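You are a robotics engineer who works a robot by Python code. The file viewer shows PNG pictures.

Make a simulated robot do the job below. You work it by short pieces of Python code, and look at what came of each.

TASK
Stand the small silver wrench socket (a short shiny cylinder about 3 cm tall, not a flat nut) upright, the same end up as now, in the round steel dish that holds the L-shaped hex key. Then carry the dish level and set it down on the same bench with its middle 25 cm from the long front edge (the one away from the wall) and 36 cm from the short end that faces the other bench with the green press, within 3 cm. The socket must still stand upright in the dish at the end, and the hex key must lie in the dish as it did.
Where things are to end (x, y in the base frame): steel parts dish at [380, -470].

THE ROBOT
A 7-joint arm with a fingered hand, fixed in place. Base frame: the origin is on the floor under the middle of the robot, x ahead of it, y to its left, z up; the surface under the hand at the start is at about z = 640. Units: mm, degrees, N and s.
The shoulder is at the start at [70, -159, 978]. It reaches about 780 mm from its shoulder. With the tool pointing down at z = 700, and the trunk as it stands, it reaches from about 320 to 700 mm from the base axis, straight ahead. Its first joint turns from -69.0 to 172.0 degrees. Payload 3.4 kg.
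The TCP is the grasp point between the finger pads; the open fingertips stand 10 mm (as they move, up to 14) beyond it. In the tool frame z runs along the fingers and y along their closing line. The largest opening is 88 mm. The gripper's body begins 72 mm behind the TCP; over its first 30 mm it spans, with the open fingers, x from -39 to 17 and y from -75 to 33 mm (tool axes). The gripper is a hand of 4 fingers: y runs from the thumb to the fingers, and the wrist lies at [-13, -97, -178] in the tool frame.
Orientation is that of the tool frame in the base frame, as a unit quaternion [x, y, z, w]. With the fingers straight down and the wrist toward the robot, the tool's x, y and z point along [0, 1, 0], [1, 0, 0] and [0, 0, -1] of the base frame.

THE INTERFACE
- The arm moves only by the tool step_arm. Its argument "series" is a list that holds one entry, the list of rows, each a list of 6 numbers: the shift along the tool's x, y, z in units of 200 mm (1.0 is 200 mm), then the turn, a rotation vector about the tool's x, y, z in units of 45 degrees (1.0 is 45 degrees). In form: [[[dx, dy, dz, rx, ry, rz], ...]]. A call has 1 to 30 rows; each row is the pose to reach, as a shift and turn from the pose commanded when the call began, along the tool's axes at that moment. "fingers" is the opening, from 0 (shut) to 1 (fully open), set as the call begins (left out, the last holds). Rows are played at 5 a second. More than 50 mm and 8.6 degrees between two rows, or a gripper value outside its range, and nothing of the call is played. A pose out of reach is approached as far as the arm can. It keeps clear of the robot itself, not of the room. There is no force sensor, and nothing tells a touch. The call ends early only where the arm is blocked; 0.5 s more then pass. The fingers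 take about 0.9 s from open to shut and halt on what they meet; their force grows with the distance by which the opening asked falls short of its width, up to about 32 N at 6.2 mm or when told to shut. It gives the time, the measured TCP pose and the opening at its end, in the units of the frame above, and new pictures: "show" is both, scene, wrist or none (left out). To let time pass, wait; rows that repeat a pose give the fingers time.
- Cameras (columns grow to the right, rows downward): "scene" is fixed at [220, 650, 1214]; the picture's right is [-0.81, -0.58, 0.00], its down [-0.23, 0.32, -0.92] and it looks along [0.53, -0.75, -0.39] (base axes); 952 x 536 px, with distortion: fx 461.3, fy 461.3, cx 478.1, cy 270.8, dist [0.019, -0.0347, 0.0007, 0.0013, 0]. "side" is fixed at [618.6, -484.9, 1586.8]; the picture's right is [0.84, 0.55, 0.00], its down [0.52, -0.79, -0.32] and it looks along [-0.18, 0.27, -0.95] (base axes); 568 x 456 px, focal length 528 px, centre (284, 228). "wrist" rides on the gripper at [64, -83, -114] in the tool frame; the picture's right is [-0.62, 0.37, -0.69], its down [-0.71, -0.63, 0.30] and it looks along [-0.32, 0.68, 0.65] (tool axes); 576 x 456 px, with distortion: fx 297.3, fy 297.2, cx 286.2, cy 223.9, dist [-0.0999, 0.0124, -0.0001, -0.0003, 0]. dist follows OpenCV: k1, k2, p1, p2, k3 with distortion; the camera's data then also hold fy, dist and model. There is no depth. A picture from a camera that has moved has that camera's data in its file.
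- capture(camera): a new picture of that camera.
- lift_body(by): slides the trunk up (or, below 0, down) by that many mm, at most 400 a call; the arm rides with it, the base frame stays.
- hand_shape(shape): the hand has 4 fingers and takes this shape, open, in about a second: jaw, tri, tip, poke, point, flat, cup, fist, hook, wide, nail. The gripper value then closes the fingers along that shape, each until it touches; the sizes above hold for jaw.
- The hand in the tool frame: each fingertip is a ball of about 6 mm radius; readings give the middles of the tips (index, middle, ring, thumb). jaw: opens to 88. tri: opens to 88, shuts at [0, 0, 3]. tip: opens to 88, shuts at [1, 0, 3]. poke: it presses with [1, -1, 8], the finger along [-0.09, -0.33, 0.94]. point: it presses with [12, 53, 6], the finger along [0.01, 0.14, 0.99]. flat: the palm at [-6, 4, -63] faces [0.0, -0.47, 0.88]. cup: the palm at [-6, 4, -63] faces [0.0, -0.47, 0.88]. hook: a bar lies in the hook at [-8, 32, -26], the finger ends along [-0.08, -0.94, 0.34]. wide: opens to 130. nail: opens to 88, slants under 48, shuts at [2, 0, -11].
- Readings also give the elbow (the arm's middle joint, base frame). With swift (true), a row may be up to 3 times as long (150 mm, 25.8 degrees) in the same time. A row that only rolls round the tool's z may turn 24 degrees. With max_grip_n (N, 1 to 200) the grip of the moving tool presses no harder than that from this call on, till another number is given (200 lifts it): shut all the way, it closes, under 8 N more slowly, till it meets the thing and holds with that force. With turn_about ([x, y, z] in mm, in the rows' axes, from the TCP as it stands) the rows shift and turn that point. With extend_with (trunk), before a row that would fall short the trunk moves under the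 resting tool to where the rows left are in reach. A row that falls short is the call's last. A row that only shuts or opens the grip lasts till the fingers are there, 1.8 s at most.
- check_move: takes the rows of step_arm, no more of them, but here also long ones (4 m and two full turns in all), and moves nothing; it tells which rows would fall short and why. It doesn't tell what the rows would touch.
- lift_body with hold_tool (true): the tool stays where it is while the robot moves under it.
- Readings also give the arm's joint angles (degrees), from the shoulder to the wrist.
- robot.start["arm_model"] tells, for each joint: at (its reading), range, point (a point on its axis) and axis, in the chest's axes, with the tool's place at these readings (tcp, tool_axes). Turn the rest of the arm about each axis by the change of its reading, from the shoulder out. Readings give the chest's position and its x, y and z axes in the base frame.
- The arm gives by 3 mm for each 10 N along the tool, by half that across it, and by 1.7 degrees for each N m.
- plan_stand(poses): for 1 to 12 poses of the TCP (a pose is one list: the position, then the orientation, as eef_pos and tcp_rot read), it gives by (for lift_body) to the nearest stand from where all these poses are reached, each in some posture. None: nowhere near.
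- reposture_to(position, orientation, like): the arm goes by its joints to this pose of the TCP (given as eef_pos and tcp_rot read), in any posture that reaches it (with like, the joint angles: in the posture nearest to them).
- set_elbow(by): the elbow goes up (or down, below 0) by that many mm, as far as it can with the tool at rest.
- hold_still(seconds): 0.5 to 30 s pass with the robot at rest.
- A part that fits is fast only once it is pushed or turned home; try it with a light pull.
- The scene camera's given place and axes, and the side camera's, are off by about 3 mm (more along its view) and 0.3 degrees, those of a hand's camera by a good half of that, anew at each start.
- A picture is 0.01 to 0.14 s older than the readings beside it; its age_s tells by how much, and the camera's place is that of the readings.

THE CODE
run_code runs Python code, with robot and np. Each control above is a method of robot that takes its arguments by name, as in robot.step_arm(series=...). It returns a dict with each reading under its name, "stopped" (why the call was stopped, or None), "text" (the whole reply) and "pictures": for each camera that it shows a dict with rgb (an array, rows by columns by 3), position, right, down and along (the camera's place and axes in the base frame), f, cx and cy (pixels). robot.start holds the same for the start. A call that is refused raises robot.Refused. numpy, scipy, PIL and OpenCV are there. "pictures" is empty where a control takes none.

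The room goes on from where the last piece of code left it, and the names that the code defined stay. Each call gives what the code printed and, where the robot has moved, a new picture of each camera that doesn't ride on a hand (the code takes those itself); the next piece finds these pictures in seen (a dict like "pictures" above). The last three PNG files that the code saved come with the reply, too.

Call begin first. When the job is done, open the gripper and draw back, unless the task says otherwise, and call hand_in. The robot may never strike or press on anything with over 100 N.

Request:
begin()

```text
The code runs in /workdir/runs/start0.
time: 0.0
eef_pos: [547.6, 42.3, 951.6]
tcp_rot: [0.707, 0.707, 0.0, -0.001]
gripper_width: 87.6
shape: jaw
fingertips: [[4.5, 49.3, 2.2], [-9.9, 50.3, 2.4], [-23.2, 49.2, 0.5], [0.0, -50.6, 1.0]]
joint angles: [136.6, 13.3, 57.5, 88.0, 101.9, 60.6, -111.1]
elbow: [271.5, -203.0, 1168.8]
trunk travel left (down, up): [-600.0, 240.0]
chest position: [-0.1, -0.1, 978.2]
chest axes: [[1.0, 0.0, -0.0007], [0.0, 1.0, 0.0006], [0.0007, -0.0006, 1.0]]
at 0 s; pictures: scene, side
```

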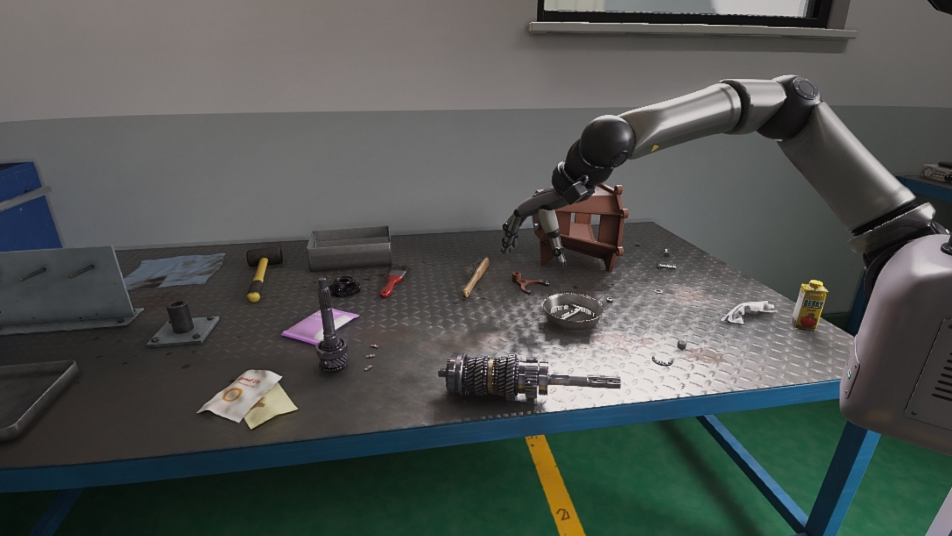

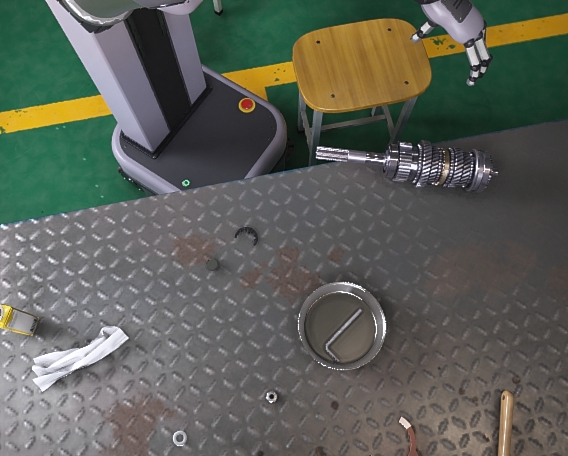

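```python
import numpy as np, cv2
from PIL import Image
s=robot.start
print({k:v for k,v in s.items() if k not in('pictures','text')})
for k,p in s['pictures'].items():
    print(k,{a:b for a,b in p.items() if a!='rgb'})
sc=s['pictures']['scene']['rgb']; sd=s['pictures']['side']['rgb']
Image.fromarray(sc[200:420,480:900]).resize((1680,880),Image.LANCZOS).save('a.png')
Image.fromarray(sd[190:456,130:450]).resize((1280,1064),Image.LANCZOS).save('b.png')
w=robot.capture(camera='wrist')
print(w.keys())
Image.fromarray(w['pictures']['wrist']['rgb']).save('c.png')
print({a:b for a,b in w['pictures']['wrist'].items() if a!='rgb'})
```

```text
{'stopped': None, 'time': 0.0, 'eef_pos': [547.6, 42.3, 951.6], 'tcp_rot': [0.707, 0.707, 0.0, -0.001], 'gripper_width': 87.6, 'shape': 'jaw', 'fingertips': [[4.5, 49.3, 2.2], [-9.9, 50.3, 2.4], [-23.2, 49.2, 0.5], [0.0, -50.6, 1.0]], 'joint angles': [136.6, 13.3, 57.5, 88.0, 101.9, 60.6, -111.1], 'elbow': [271.5, -203.0, 1168.8], 'trunk travel left (down, up)': [-600.0, 240.0], 'chest position': [-0.1, -0.1, 978.2], 'chest axes': [[1.0, 0.0, -0.0007], [0.0, 1.0, 0.0006], [0.0007, -0.0006, 1.0]], 'arm_model': {'at': [136.63, 13.29, 57.55, 88.04, 101.9, 60.6, -111.09], 'range': [[-66.0, 170.0], [-23.0, 147.0], [-147.0, 147.0], [2.0, 144.0], [-164.0, 164.0], [-115.0, 115.0], [-172.0, 172.0]], 'point': [[69.3, -91.5, 0.4], [69.3, -158.2, 0.4], [125.3, -177.4, 59.8], [271.1, -198.9, 192.0], [340.7, -130.2, 193.4], [449.2, 31.3, 153.0], [482.3, 31.3, 109.1]], 'axis': [[0.0, -1.0, 0.0006], [0.7274, -0.0004, -0.6862], [0.6678, -0.2294, 0.7081], [-0.5291, 0.5227, 0.6685], [0.5459, 0.8128, -0.2034], [-0.7448, 0.3596, -0.5622], [0.6024, -0.0004, -0.7982]], 'slides': [False, False, False, False, False, False, False], 'tcp': [546.2, 43.8, -24.8], 'tool_axes':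 [[0.0, 1.0, -0.0005], [1.0, 0.0, 0.0007], [0.0007, -0.0005, -1.0]]}}
scene {'position': array([ 220.,  650., 1214.]), 'right': array([-0.8139, -0.581 ,  0.    ]), 'down': array([-0.2278,  0.3191, -0.9199]), 'along': array([ 0.5345, -0.7487, -0.392 ]), 'f': 461.3, 'cx': 478.1, 'cy': 270.8, 'fy': 461.3, 'dist': array([ 0.019 , -0.0347,  0.0007,  0.0013,  0.    ]), 'model': 'radial', 'age_s': 0.113}
wrist {'position': array([ 463.6,  107.1, 1065.2]), 'right': array([ 0.3695, -0.6207,  0.6915]), 'down': array([-0.6306, -0.7141, -0.304 ]), 'along': array([ 0.6826, -0.3238, -0.6552]), 'f': 297.3, 'cx': 286.2, 'cy': 223.9, 'fy': 297.2, 'dist': array([-0.0999,  0.0124, -0.0001, -0.0003,  0.    ]), 'model': 'radial', 'age_s': 0.102}
side {'position': array([ 618.6, -484.9, 1586.8]), 'right': array([0.8361, 0.5486, 0.    ]), 'down': array([ 0.5197, -0.7919, -0.3207]), 'along': array([-0.1759,  0.2681, -0.9472]), 'f': 527.8, 'cx': 284.0, 'cy': 228.0, 'age_s': 0.103}
dict_keys(['stopped', 'text', 'taken', 'pictures'])
{'position': array([ 463.6,  107.1, 1065.2]), 'right': array([ 0.3695, -0.6207,  0.6915]), 'down': array([-0.6306, -0.7141, -0.304 ]), 'along': array([ 0.6826, -0.3238, -0.6552]), 'f': 297.3, 'cx': 286.2, 'cy': 223.9, 'fy': 297.2, 'dist': array([-0.0999,  0.0124, -0.0001, -0.0003,  0.    ]), 'model': 'radial', 'age_s': 0.102}
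at 0 s; pictures: a.png, b.png, c.png
```

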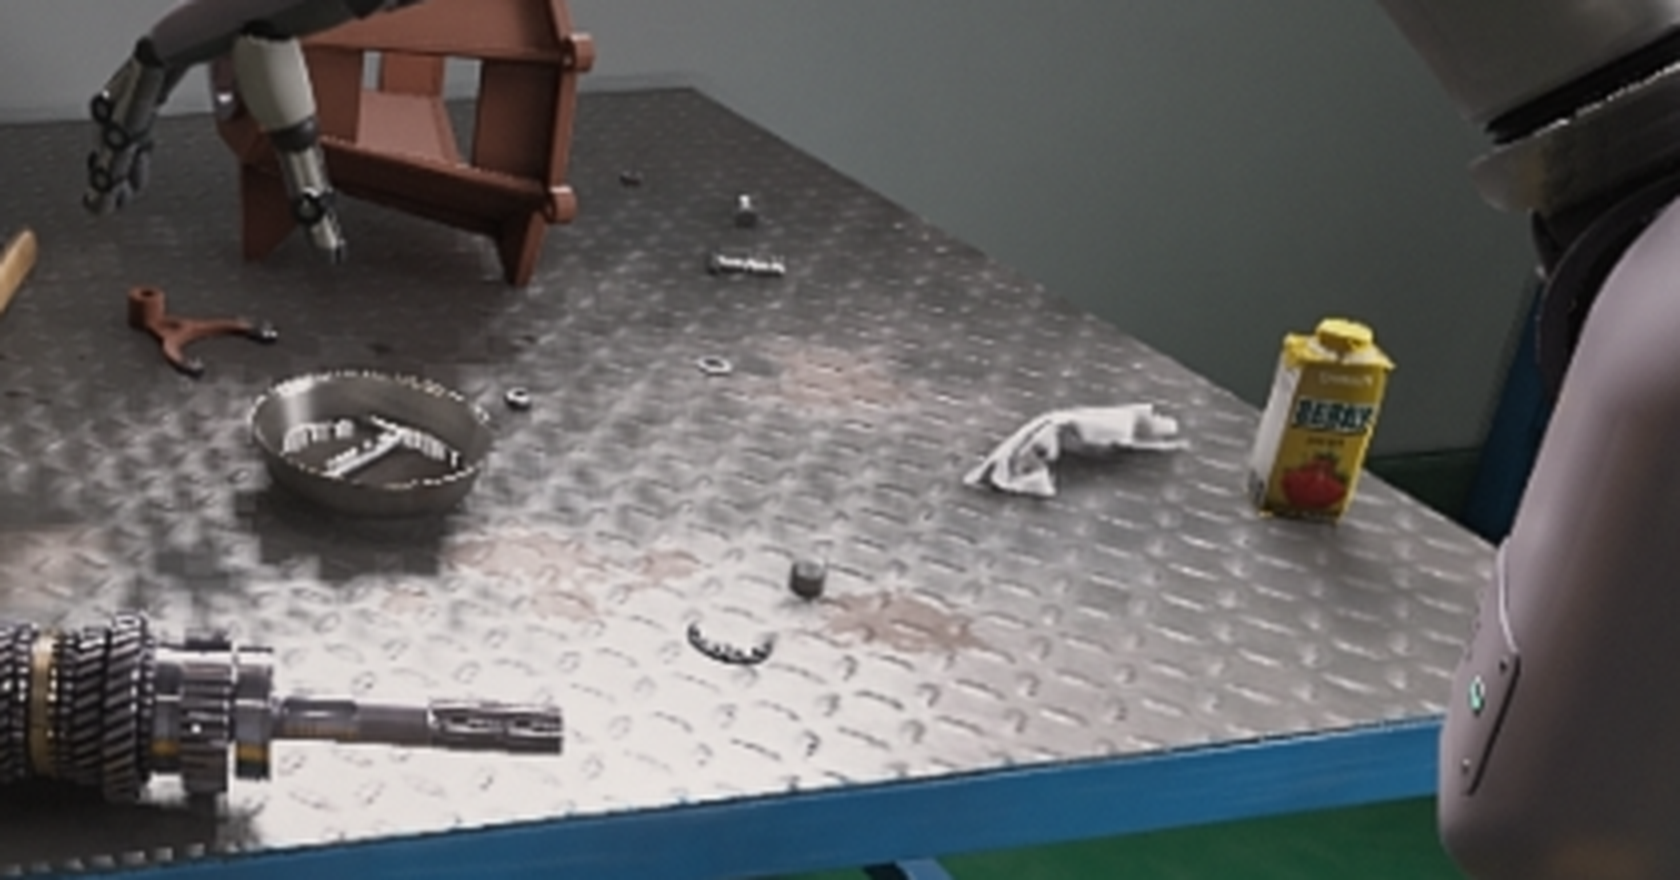

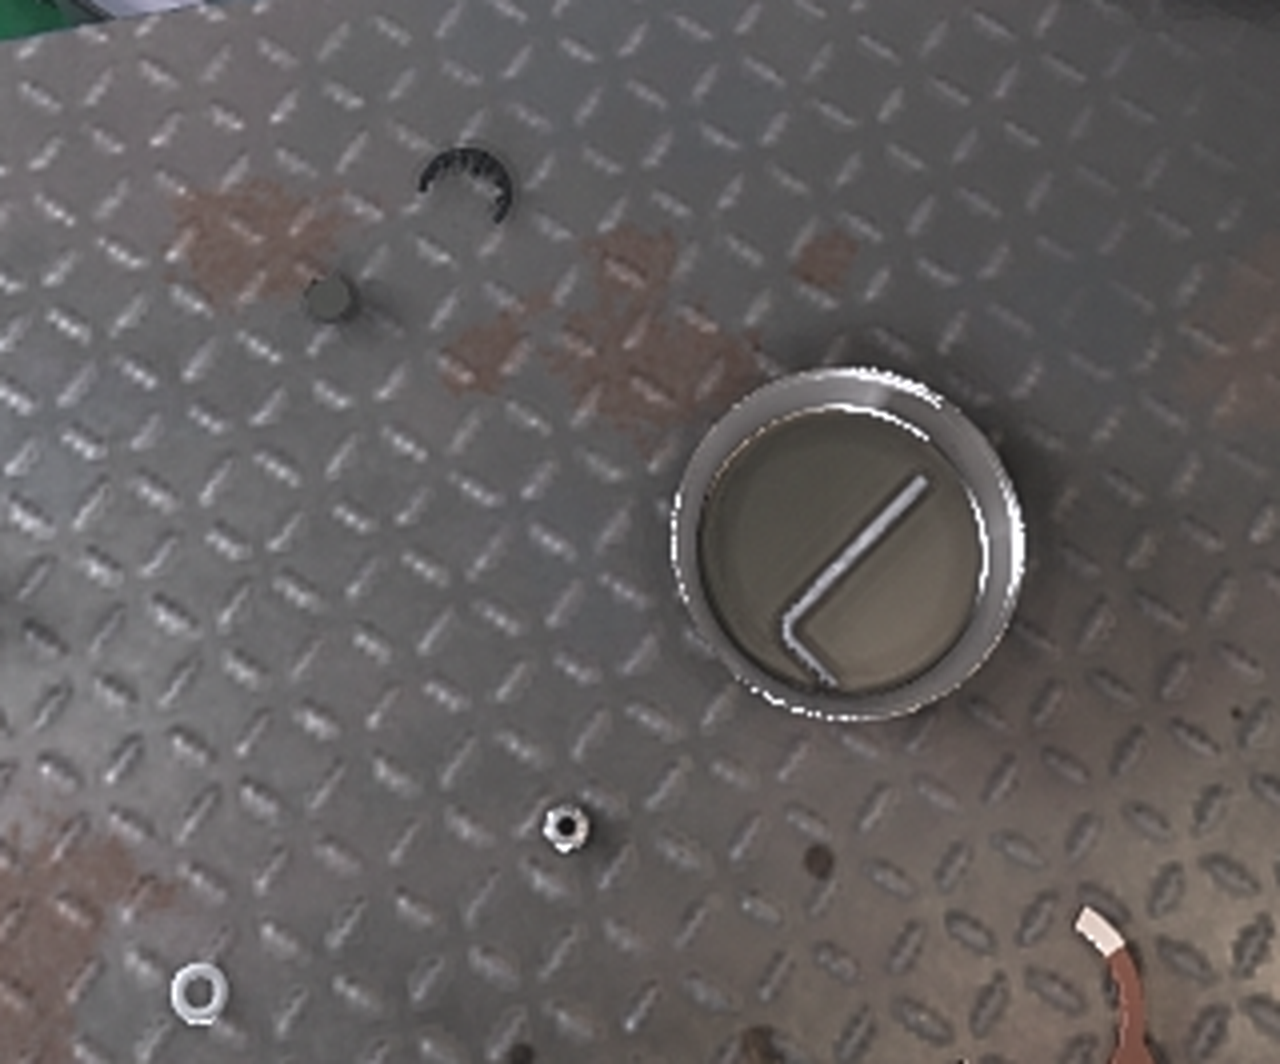

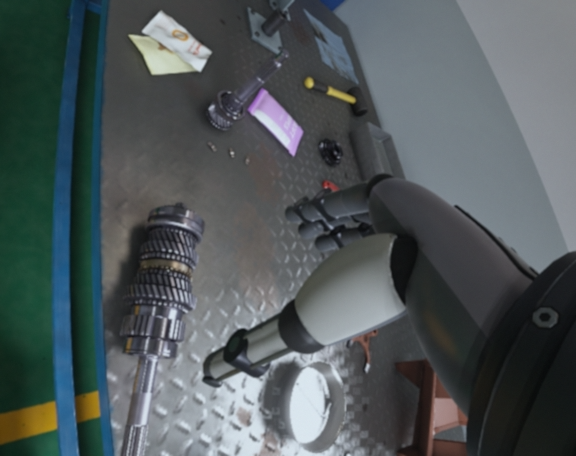

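```python
from scipy.spatial.transform import Rotation as Rot
def K(p): return np.array([[p['f'],0,p['cx']],[0,p.get('fy',p['f']),p['cy']],[0,0,1.]])
def D(p): return np.array(p.get('dist',np.zeros(5)),float)
def ray(p,u,v):
    n=cv2.undistortPointsIter(np.array([[[u,v]]],float),K(p),D(p),None,None,(3,50,1e-9))[0,0]
    d=n[0]*np.array(p['right'])+n[1]*np.array(p['down'])+np.array(p['along'])
    return np.array(p['position'],float),d/np.linalg.norm(d)
def onz(p,u,v,z):
    o,d=ray(p,u,v); return o+d*(z-o[2])/d[2]
def proj(p,X):
    X=np.atleast_2d(np.array(X,float))-p['position']
    c=np.stack([X@p['right'],X@p['down'],X@p['along']],1)
    return cv2.projectPoints(c,np.zeros(3),np.zeros(3),K(p),D(p))[0][:,0]
def tri(obs):
    A=np.zeros((3,3));b=np.zeros(3);rs=[]
    for p,u,v in obs:
        o,d=ray(p,u,v);M=np.eye(3)-np.outer(d,d);A+=M;b+=M@o;rs.append((o,M))
    X=np.linalg.solve(A,b)
    return X.round(1),[round(np.linalg.norm(M@(X-o)),1) for o,M in rs]
S0=s['pictures']['scene'];D0=s['pictures']['side']
def a(u,v): return (S0,480+(u+.5)/4-.5,200+(v+.5)/4-.5)
def b(u,v): return (D0,130+(u+.5)/4-.5,190+(v+.5)/4-.5)
print('cyl top',tri([a(807,568),b(327,298)]))
print('nut',tri([a(517,395),b(566,827)]))
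print('washer',tri([a(714,364),b(199,993)]))
print('dish rim c',tri([a(370,428),b(848,543)]))
print('key end',tri([a(328,473),b(922,481)]))
print('fork',tri([a(195,368),b(1100,930)]),tri([a(265,333),b(1100,930)]))
for n,q in dict(thing=a(745,222),bolt=a(745,268),nut2=a(630,182),corner=a(693,88),e1=a(1490,550),f1=a(260,853),f2=a(1440,714),cyl=a(807,595),carton=a(1300,520),cloth1=a(970,485),cloth2=a(1185,445),cloth3=a(1050,495)).items():
    print(n,onz(*q,640).round())
print(proj(D0,[380,-470,640]),proj(S0,[380,-470,640]))
Image.fromarray(sc[225:310,590:700]).resize((1100,850),Image.BICUBIC).save('a.png')
Image.fromarray(sc[320:380,640:720]).resize((1200,900),Image.BICUBIC).save('b.png')
```

```text
cyl top (array([ 371.3, -352.1,  654.5]), [np.float64(1.6), np.float64(1.6)])
nut (array([ 590. , -483.4,  647.2]), [np.float64(1.3), np.float64(1.3)])
washer (array([ 497.9, -622.2,  642.4]), [np.float64(2.1), np.float64(2.1)])
dish rim c (array([ 627.1, -321.5,  679.3]), [np.float64(1.8), np.float64(1.8)])
key end (array([ 637.4, -279.1,  664. ]), [np.float64(5.0), np.float64(5.0)])
fork (array([ 796.6, -396.4,  645.3]), [np.float64(4.6), np.float64(4.6)]) (array([ 770.4, -407.1,  682.2]), [np.float64(24.5), np.float64(24.5)])
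thing [ 558. -934.  640.]
bolt [ 529. -827.  640.]
nut2 [ 670. -977.  640.]
corner [  711. -1305.   640.]
e1 [  47. -636.  640.]
f1 [516.  25. 640.]
f2 [  72. -421.  640.]
cyl [ 366. -349.  640.]
carton [ 143. -612.  640.]
cloth1 [ 315. -542.  640.]
cloth2 [ 210. -683.  640.]
cloth3 [ 272. -557.  640.]
[[176.89224943 321.96260117]] [[687.98844692 324.94555968]]
at 0 s; pictures: a.png, b.png
```

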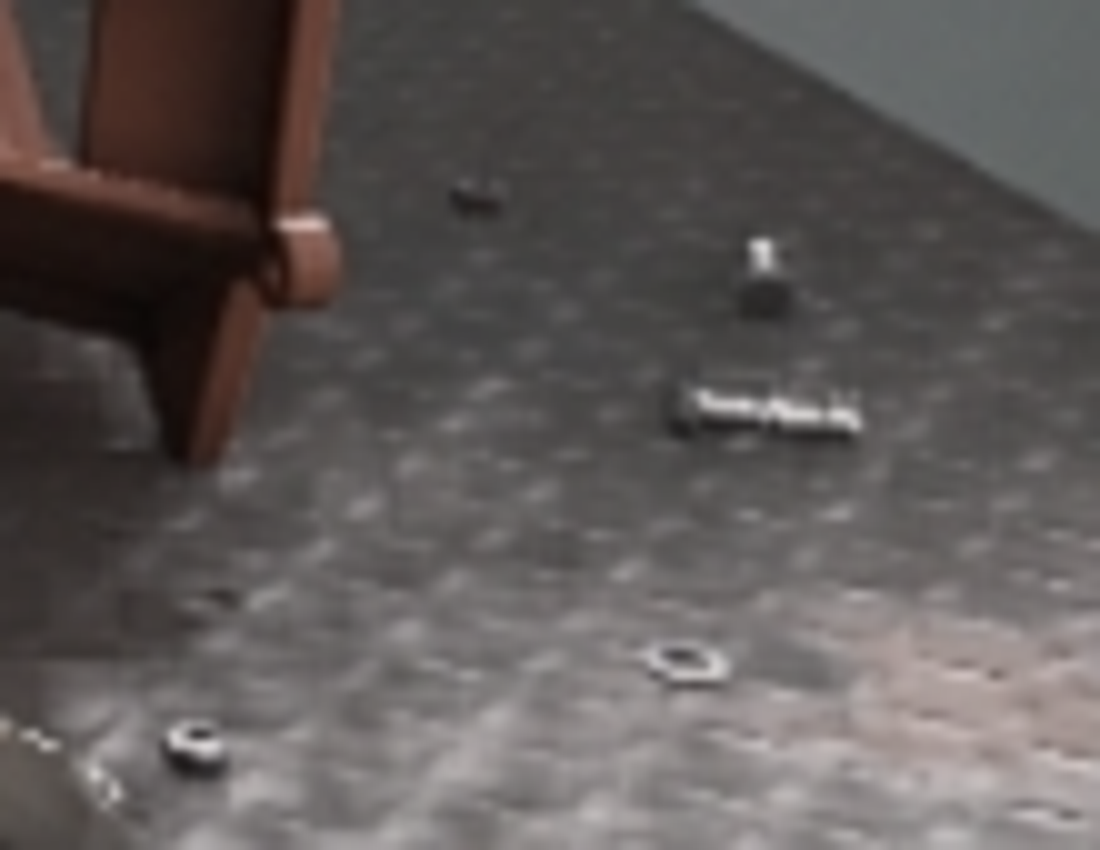

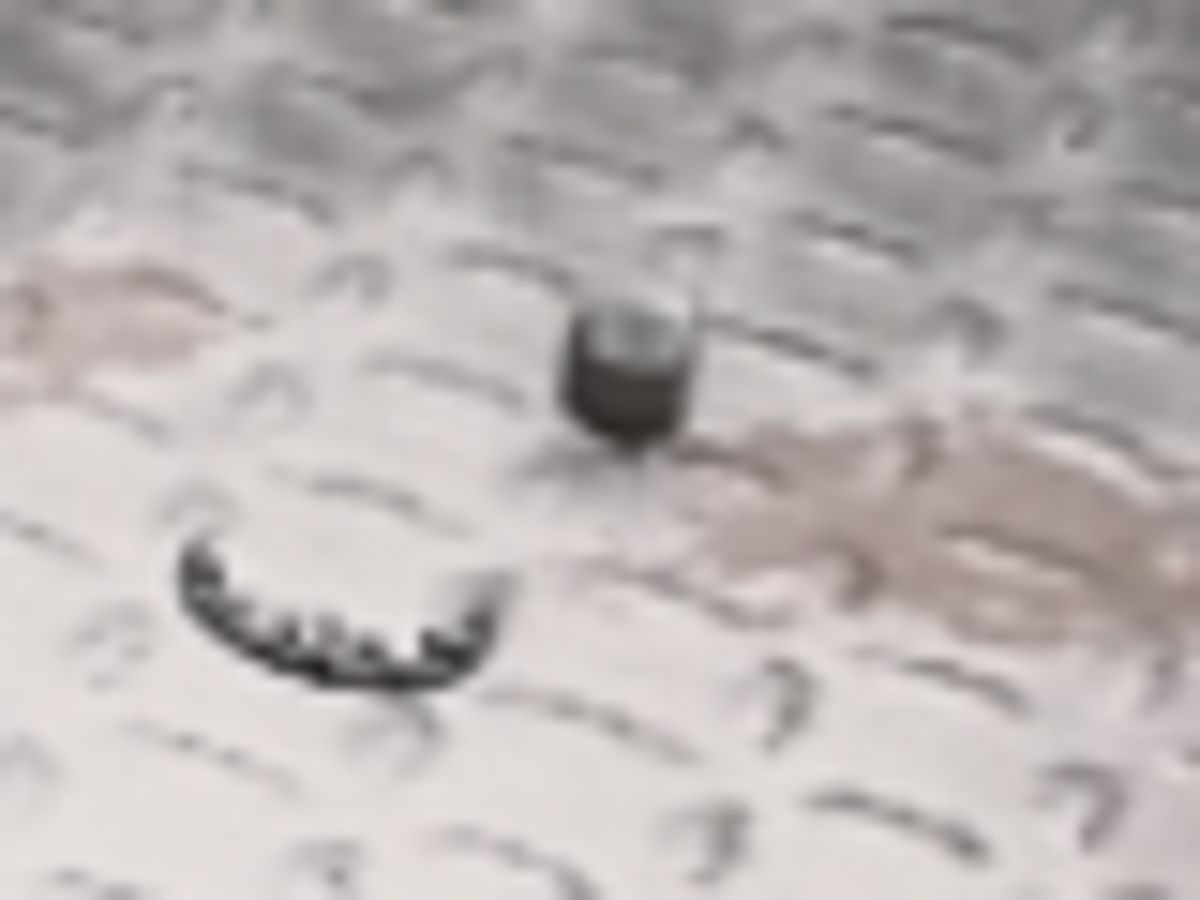

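```python
class St: pass
st=St(); st.p=np.array(s['eef_pos']); st.R=Rot.from_quat(s['tcp_rot']); st.last=s
def Rdown(az,pitch=0,roll=0):
    # tool y at azimuth az; pitch about tool x ; roll about tool y
    a_=np.radians(az); y=np.array([np.cos(a_),np.sin(a_),0]); z=np.array([0,0,-1.]); x=np.cross(y,z)
    return Rot.from_matrix(np.stack([x,y,z],1))*Rot.from_euler('x',pitch,degrees=True)*Rot.from_euler('y',roll,degrees=True)
def rep(r):
    st.last=r
    print('t',r.get('time'),'pos',r['eef_pos'],'rot',r['tcp_rot'],'w',r['gripper_width'],'stop',r['stopped'],'\n  J',r['joint angles'],'elb',r['elbow'],'chest',r['chest position'][2],'\n  tips',r['fingertips'])
def sync(r=None):
    r=r or st.last
    st.p=np.array(r['eef_pos']); st.R=Rot.from_quat(r['tcp_rot'])
def rows_to(p,R,step=25,astep=5,smooth=True,n=None):
    dp=st.R.inv().apply(np.array(p,float)-st.p); rv=(st.R.inv()*R).as_rotvec()
    m=max(np.linalg.norm(dp)/step,np.degrees(np.linalg.norm(rv))/astep)
    if n is None: n=int(max(1,np.ceil(m*(1.57 if smooth else 1))))
    t=np.arange(1,n+1)/n
    if smooth: t=(1-np.cos(np.pi*t))/2
    return [list(map(float,np.r_[dp*k/200,np.degrees(rv)*k/45])) for k in t]
def move(p,R=None,step=30,astep=6,smooth=True,quiet=False,n=None,**kw):
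    R=st.R if R is None else R
    rows=rows_to(p,R,step,astep,smooth,n)
    if len(rows)>30:
        mid=(st.p+np.array(p))/2; Rm=st.R*Rot.from_rotvec((st.R.inv()*R).as_rotvec()/2)
        r=move(mid,Rm,step,astep,smooth,True,**kw)
        if r['stopped']: return r
        return move(p,R,step,astep,smooth,quiet,**kw)
    r=robot.step_arm(series=[rows],**kw)
    st.last=r
    err=np.linalg.norm(np.array(r['eef_pos'])-p)
    if r['stopped'] or err>8:
        print('!!',r['text']); sync(r)
    else:
        st.p=np.array(p,float); st.R=R
    if not quiet: rep(r)
    return r
def chk(p,R):
    r=robot.check_move(series=[rows_to(p,R,40,8,False)[-30:]]); print(r['text']); return r
def cap(c,name=None,scale=2):
    p=robot.capture(camera=c)['pictures'][c]
    if name:
        im=Image.fromarray(p['rgb']); im.resize((im.width*scale,im.height*scale),Image.LANCZOS).save(name)
    return p
def crop(p,X,half,name,size=900,marks=()):
    u,v=proj(p,X)[0]; u0=int(round(u-half)); v0=int(round(v-half)); k=size/(2*half)
    im=np.array(Image.fromarray(p['rgb']).crop((u0,v0,u0+2*half,v0+2*half)).resize((size,size),Image.BICUBIC))
    for M in marks:
        for q in proj(p,M):
            cv2.circle(im,(int((q[0]-u0+.5)*k),int((q[1]-v0+.5)*k)),2,(255,0,0),-1)
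    if name: Image.fromarray(im).save(name)
    return (lambda x,y:(p,u0+x/k-.5,v0+y/k-.5)),im
print(Rdown(0).as_quat())
for az in (0,-30,30):
    chk([400,-330,790],Rdown(az))
```

```text
[0.70710678 0.70710678 0.         0.        ]
every row is in reach
fingertips at the last pose, as now bent (base frame): [[448.0, -324.0, 789.0], [449.0, -338.0, 788.0], [449.0, -352.0, 791.0], [349.0, -329.0, 790.0]]
every row is in reach
fingertips at the last pose, as now bent (base frame): [[444.0, -349.0, 789.0], [438.0, -362.0, 788.0], [431.0, -374.0, 791.0], [356.0, -304.0, 790.0]]
would fall short: row 10, 11 (row 10: joint 7 at its end (1 is at the shoulder); short by 38.0 mm and 3.0 degrees; another posture of the arm reaches the last pose; with extend_with the robot looks for a place from which the rows are in reach)
fingertips at the last pose, as now bent (base frame): [[439.0, -300.0, 789.0], [447.0, -312.0, 788.0], [454.0, -324.0, 791.0], [356.0, -354.0, 790.0]]
at 0 s; pictures: scene, side
```

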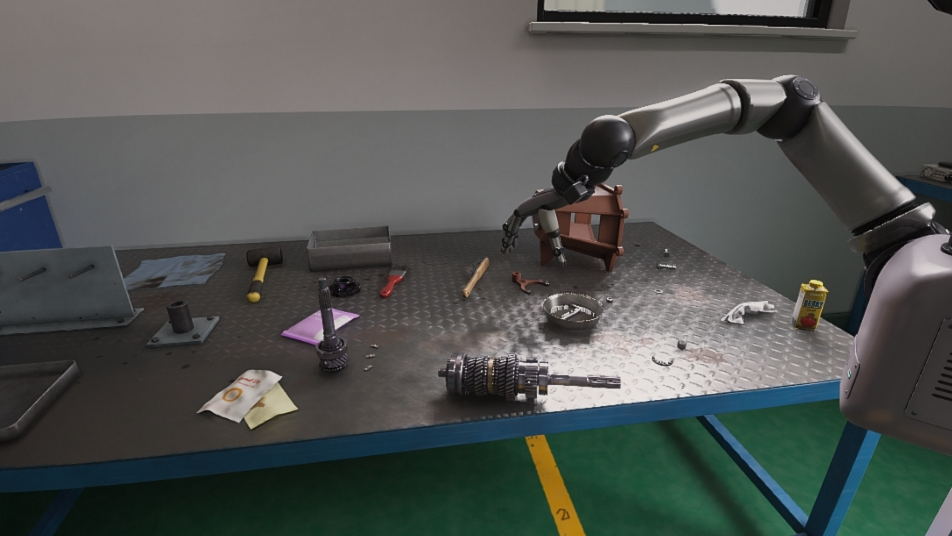

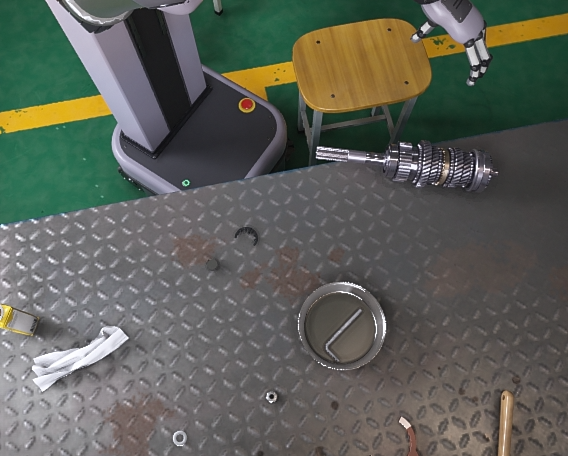

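```python
move([420,-310,860],Rdown(-30))
move([385,-335,765],Rdown(-30))
W1=cap('wrist','a.png')
f1,_=crop(W1,[371,-352,650],50,'b.png')
```

```text
t 5.3 pos [417.9, -308.8, 860.0] rot [0.866, 0.5, 0.001, 0.0] w 87.6 stop None 
  J [156.4, 91.1, 37.1, 131.3, 63.4, 87.8, -111.1] elb [96.3, -440.3, 980.9] chest 976.7 
  tips [[4.5, 49.3, 2.2], [-9.9, 50.3, 2.4], [-23.2, 49.2, 0.5], [0.0, -50.6, 1.0]]
t 7.0 pos [384.9, -332.5, 767.1] rot [0.866, 0.5, 0.001, 0.0] w 87.6 stop None 
  J [141.7, 110.6, 38.2, 136.7, 44.9, 82.6, -118.0] elb [37.9, -426.1, 898.4] chest 976.2 
  tips [[4.5, 49.3, 2.2], [-9.9, 50.3, 2.4], [-23.2, 49.2, 0.5], [0.0, -50.6, 1.0]]
at 7 s; pictures: scene, side, a.png, b.png
```

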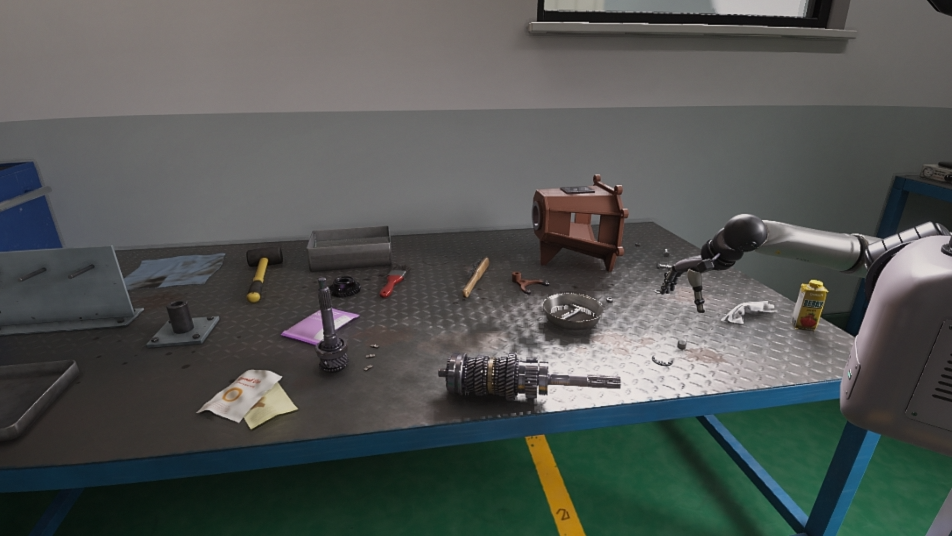

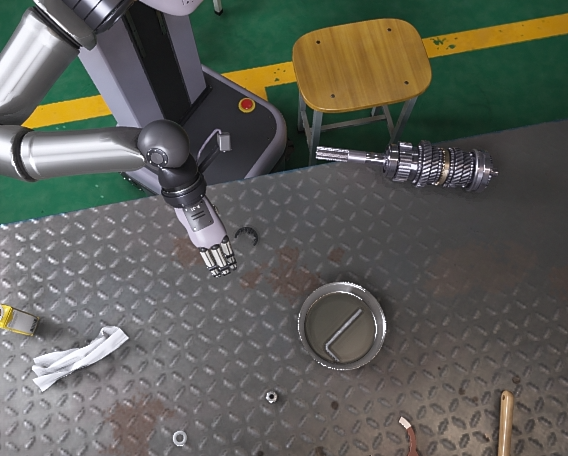

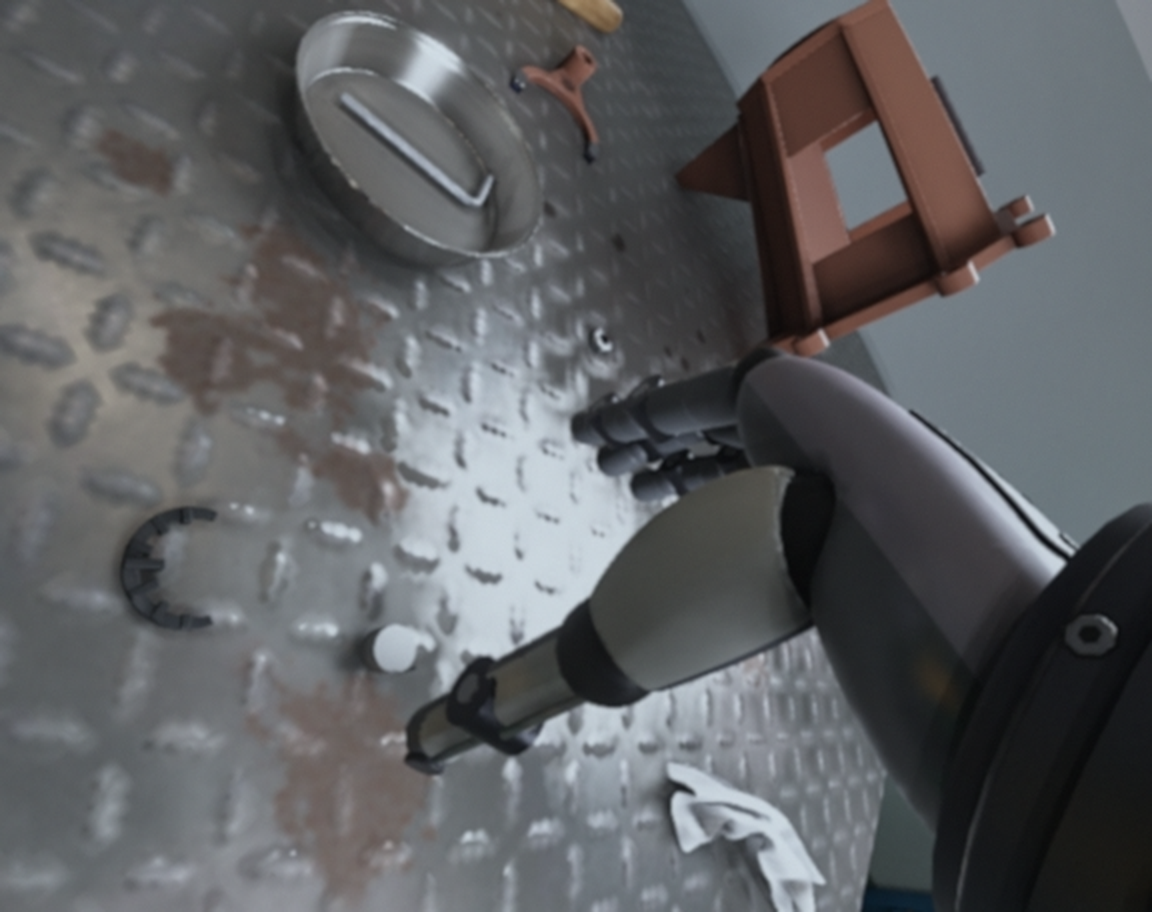

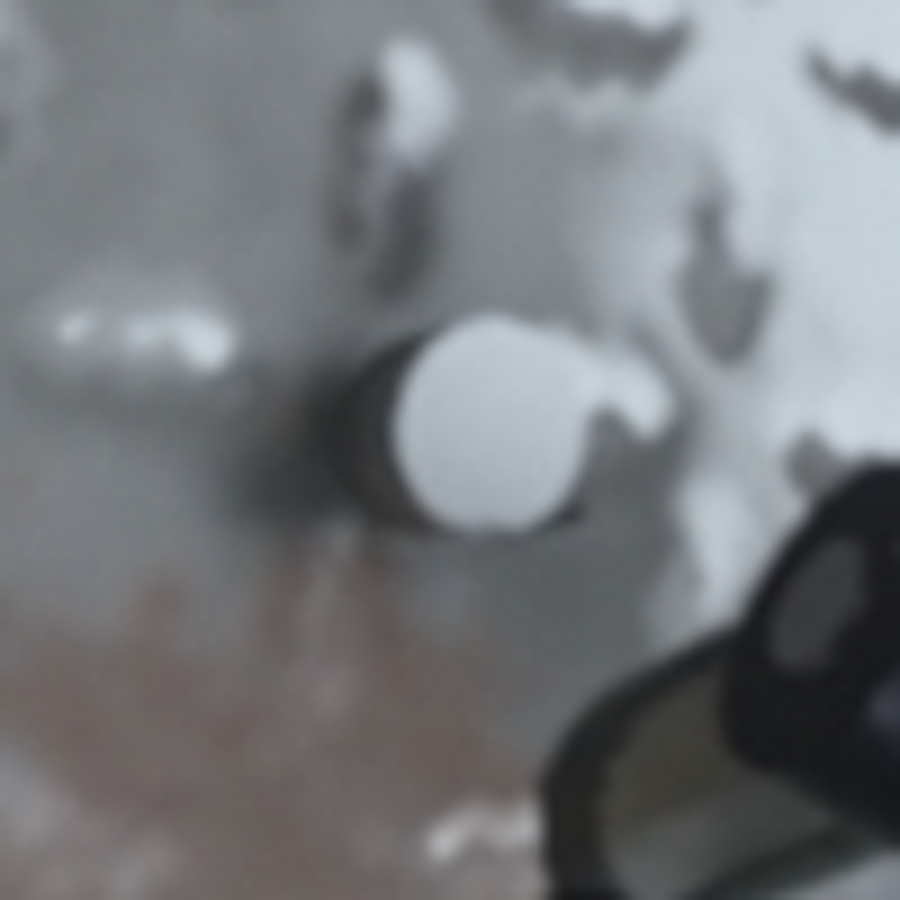

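```python
r=robot.lift_body(by=100,hold_tool=True); rep(r)
move([365,-290,730],Rdown(-45))
W2=cap('wrist','a.png')
f2,_=crop(W2,[371,-352,655],50,'b.png')
```

```text
t 9.1 pos [384.6, -332.8, 766.6] rot [0.866, 0.5, 0.001, 0.0] w 87.6 stop None 
  J [140.2, 109.4, 18.2, 129.9, 28.5, 67.5, -108.4] elb [38.0, -427.6, 991.8] chest 1077.2 
  tips [[4.5, 49.3, 2.2], [-9.9, 50.3, 2.4], [-23.2, 49.2, 0.5], [0.0, -50.6, 1.0]]
t 10.3 pos [365.6, -288.3, 730.5] rot [0.923, 0.384, 0.002, 0.0] w 87.6 stop None 
  J [163.0, 115.2, -12.8, 132.5, 14.1, 85.1, -88.9] elb [61.3, -408.1, 948.4] chest 1076.9 
  tips [[4.5, 49.3, 2.2], [-9.9, 50.3, 2.4], [-23.2, 49.2, 0.5], [0.0, -50.6, 1.0]]
at 10 s; pictures: scene, side, a.png, b.png
```

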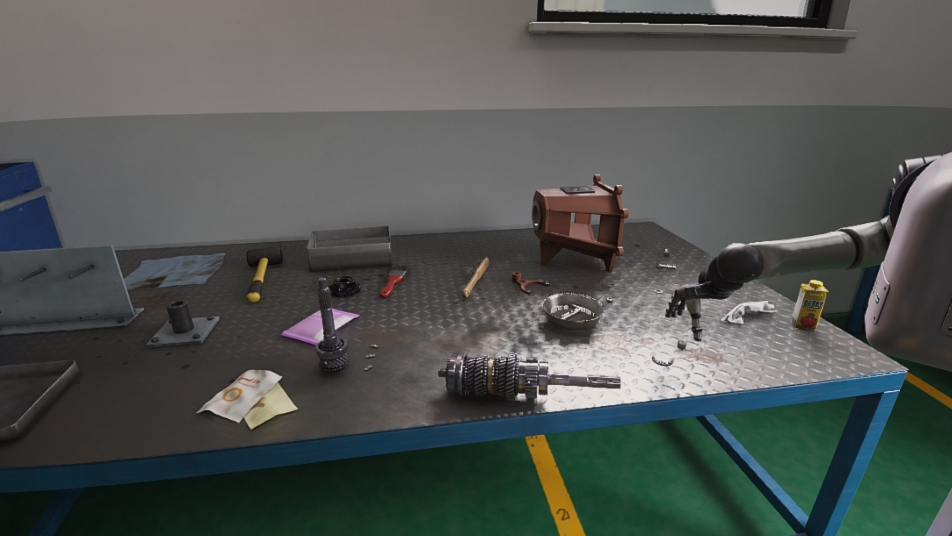

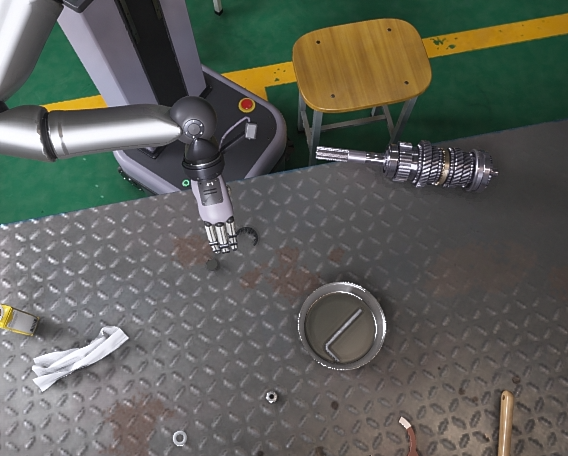

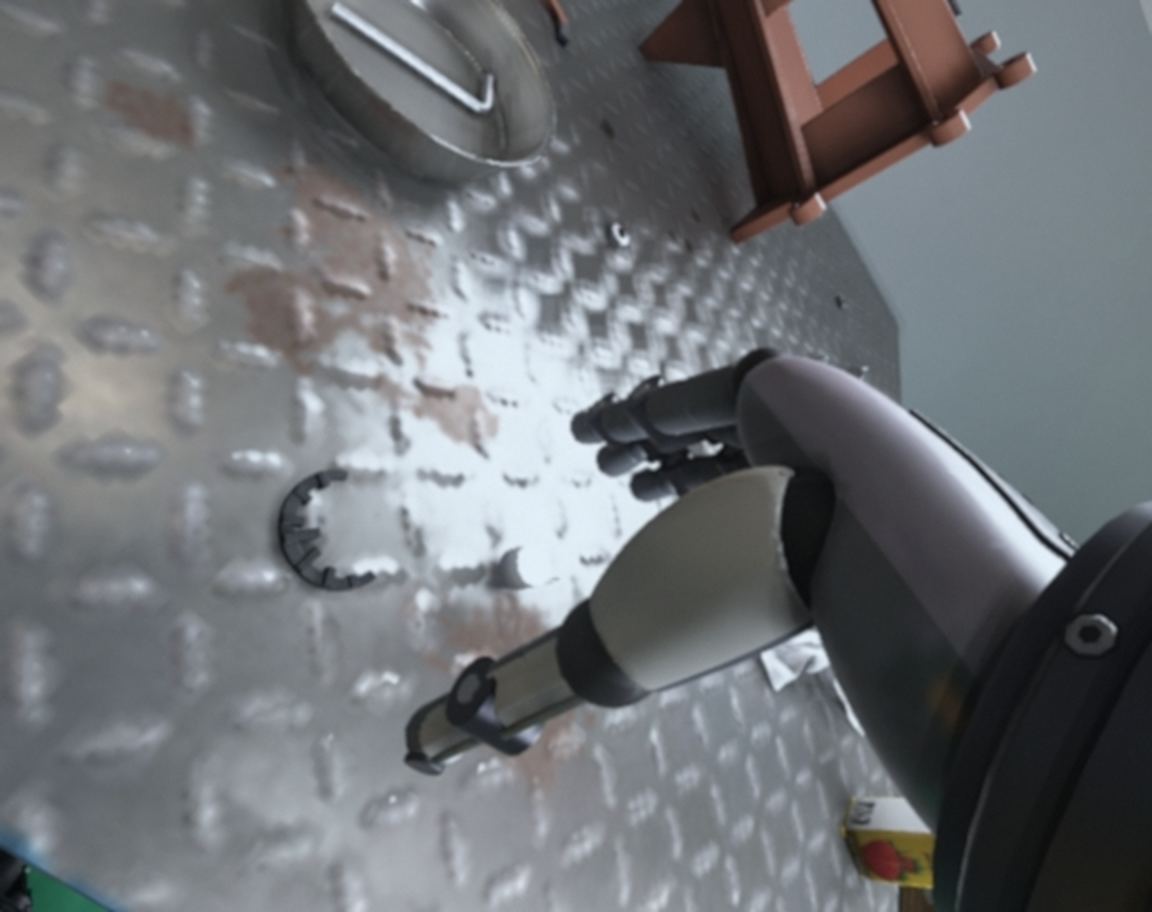

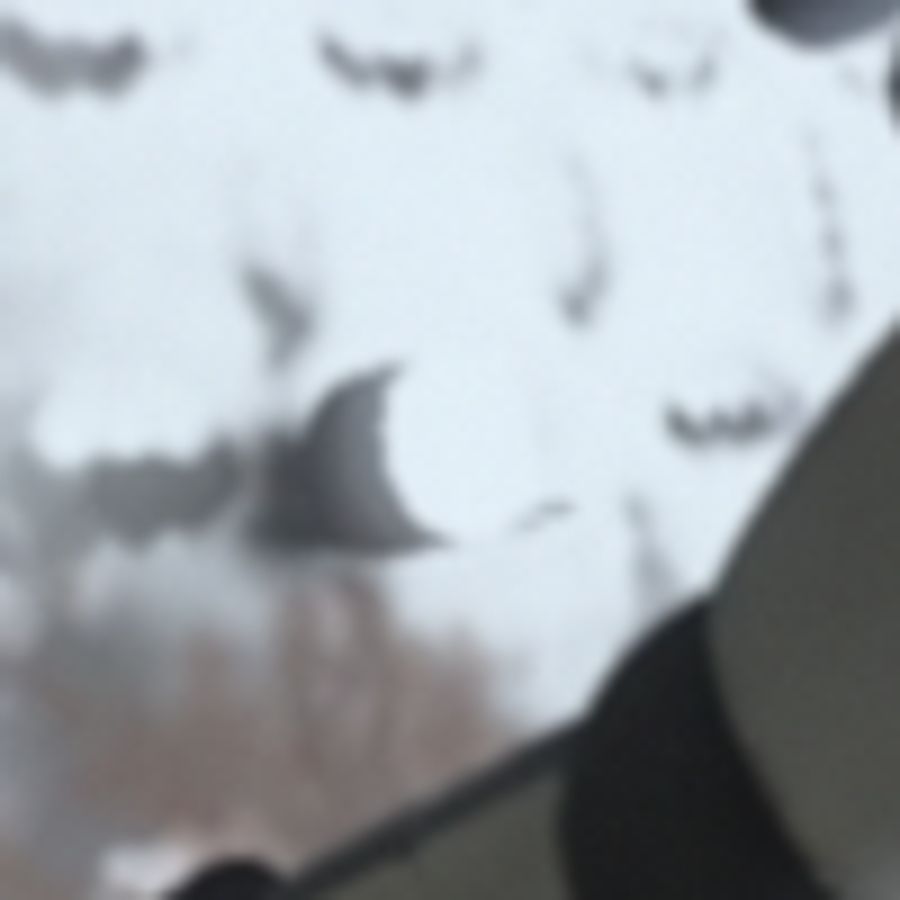

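```python
print(tri([f1(492,424),f2(466,450)]))
print(tri([f1(492,424),f2(466,450),a(807,568),b(327,298)]))
print('sliver',tri([f1(578,513),f2(570,508)]))
def circ(c,r,n=40):
    t=np.linspace(0,2*np.pi,n,endpoint=False); return np.array(c)+np.c_[r*np.cos(t),r*np.sin(t),0*t]
c=tri([f1(492,424),f2(466,450)])[0]
ims=[]
for p,h in((W1,35),(W2,35),(S0,14),(D0,14)):
    ims.append(crop(p,[371,-352,655],h,None,600,marks=[circ([c[0],c[1],z],10) for z in (640,c[2],670)])[1])
Image.fromarray(np.vstack([np.hstack(ims[:2]),np.hstack(ims[2:])])).save('a.png')
print('nut',tri([(W1,300,170),(W2,309.5,117)]), tri([(W1,300,170),(W2,309.5,117),a(517,395),b(566,827)]))
```

```text
(array([ 372.1, -352.8,  655.4]), [np.float64(0.9), np.float64(0.9)])
(array([ 371.8, -352.5,  655. ]), [np.float64(1.3), np.float64(0.6), np.float64(2.0), np.float64(1.5)])
sliver (array([ 364.9, -358.8,  661.6]), [np.float64(0.7), np.float64(0.7)])
nut (array([ 585.4, -478.5,  652.1]), [np.float64(0.4), np.float64(0.4)]) (array([ 590. , -483.5,  647.8]), [np.float64(0.6), np.float64(1.0), np.float64(1.3), np.float64(1.4)])
at 10 s; pictures: a.png
```

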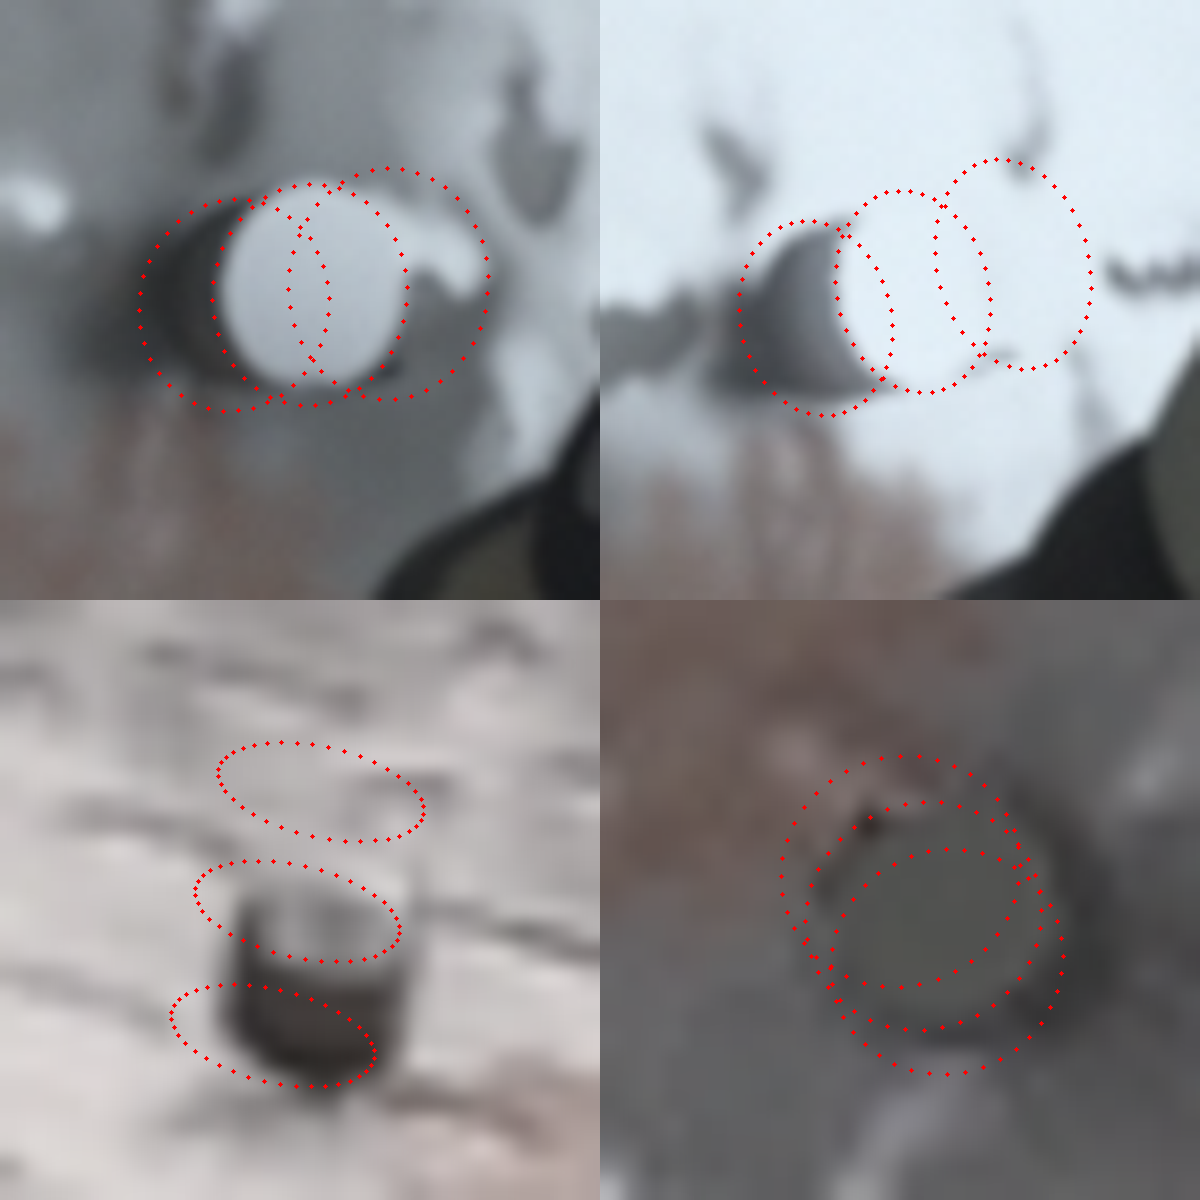

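```python
Image.fromarray(sc[325:385,340:420]).resize((1200,900),Image.BICUBIC).save('c.png')
chk([400,-340,715],Rdown(-80))
r=move([400,-340,720],Rdown(-75))
W3=cap('wrist','a.png')
f3,_=crop(W3,[371,-352,655],40,'b.png')
```

```text
would fall short: row 4, 5 (row 4: joint 1, 2 at its end (1 is at the shoulder); short by 13.0 mm and 7.0 degrees; another posture of the arm reaches the last pose; with extend_with the robot looks for a place from which the rows are in reach)
fingertips at the last pose, as now bent (base frame): [[414.0, -386.0, 714.0], [400.0, -389.0, 713.0], [387.0, -392.0, 716.0], [392.0, -289.0, 715.0]]
!! time: 12.0
eef_pos: [387.5, -322.6, 722.9]
tcp_rot: [0.977, 0.214, 0.003, 0.0]
gripper_width: 87.8
shape: jaw
fingertips: [[4.5, 49.3, 2.2], [-9.9, 50.3, 2.4], [-23.2, 49.2, 0.5], [0.0, -50.6, 1.0]]
joint angles: [169.6, 146.4, -0.5, 122.1, -3.0, 98.7, -104.8]
elbow: [54.5, -312.1, 843.6]
out of reach, approached as far as the arm can: row 6 (row 6: joint 1, 2 at its end (1 is at the shoulder); short by 12.0 mm and 5.0 degrees)
joints allow a turn about the tool's z of: [0.0, -80.0]
trunk travel left (down, up): [-700.0, 140.0]
chest position: [-0.6, -1.6, 1076.5]
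chest axes: [[1.0, 0.0, 0.0001], [0.0, 1.0, 0.0016], [-0.0001, -0.0016, 1.0]]
t 12.0 pos [387.5, -322.6, 722.9] rot [0.977, 0.214, 0.003, 0.0] w 87.8 stop None 
  J [169.6, 146.4, -0.5, 122.1, -3.0, 98.7, -104.8] elb [54.5, -312.1, 843.6] chest 1076.5 
  tips [[4.5, 49.3, 2.2], [-9.9, 50.3, 2.4], [-23.2, 49.2, 0.5], [0.0, -50.6, 1.0]]
at 12 s; pictures: scene, side, c.png, a.png, b.png
```

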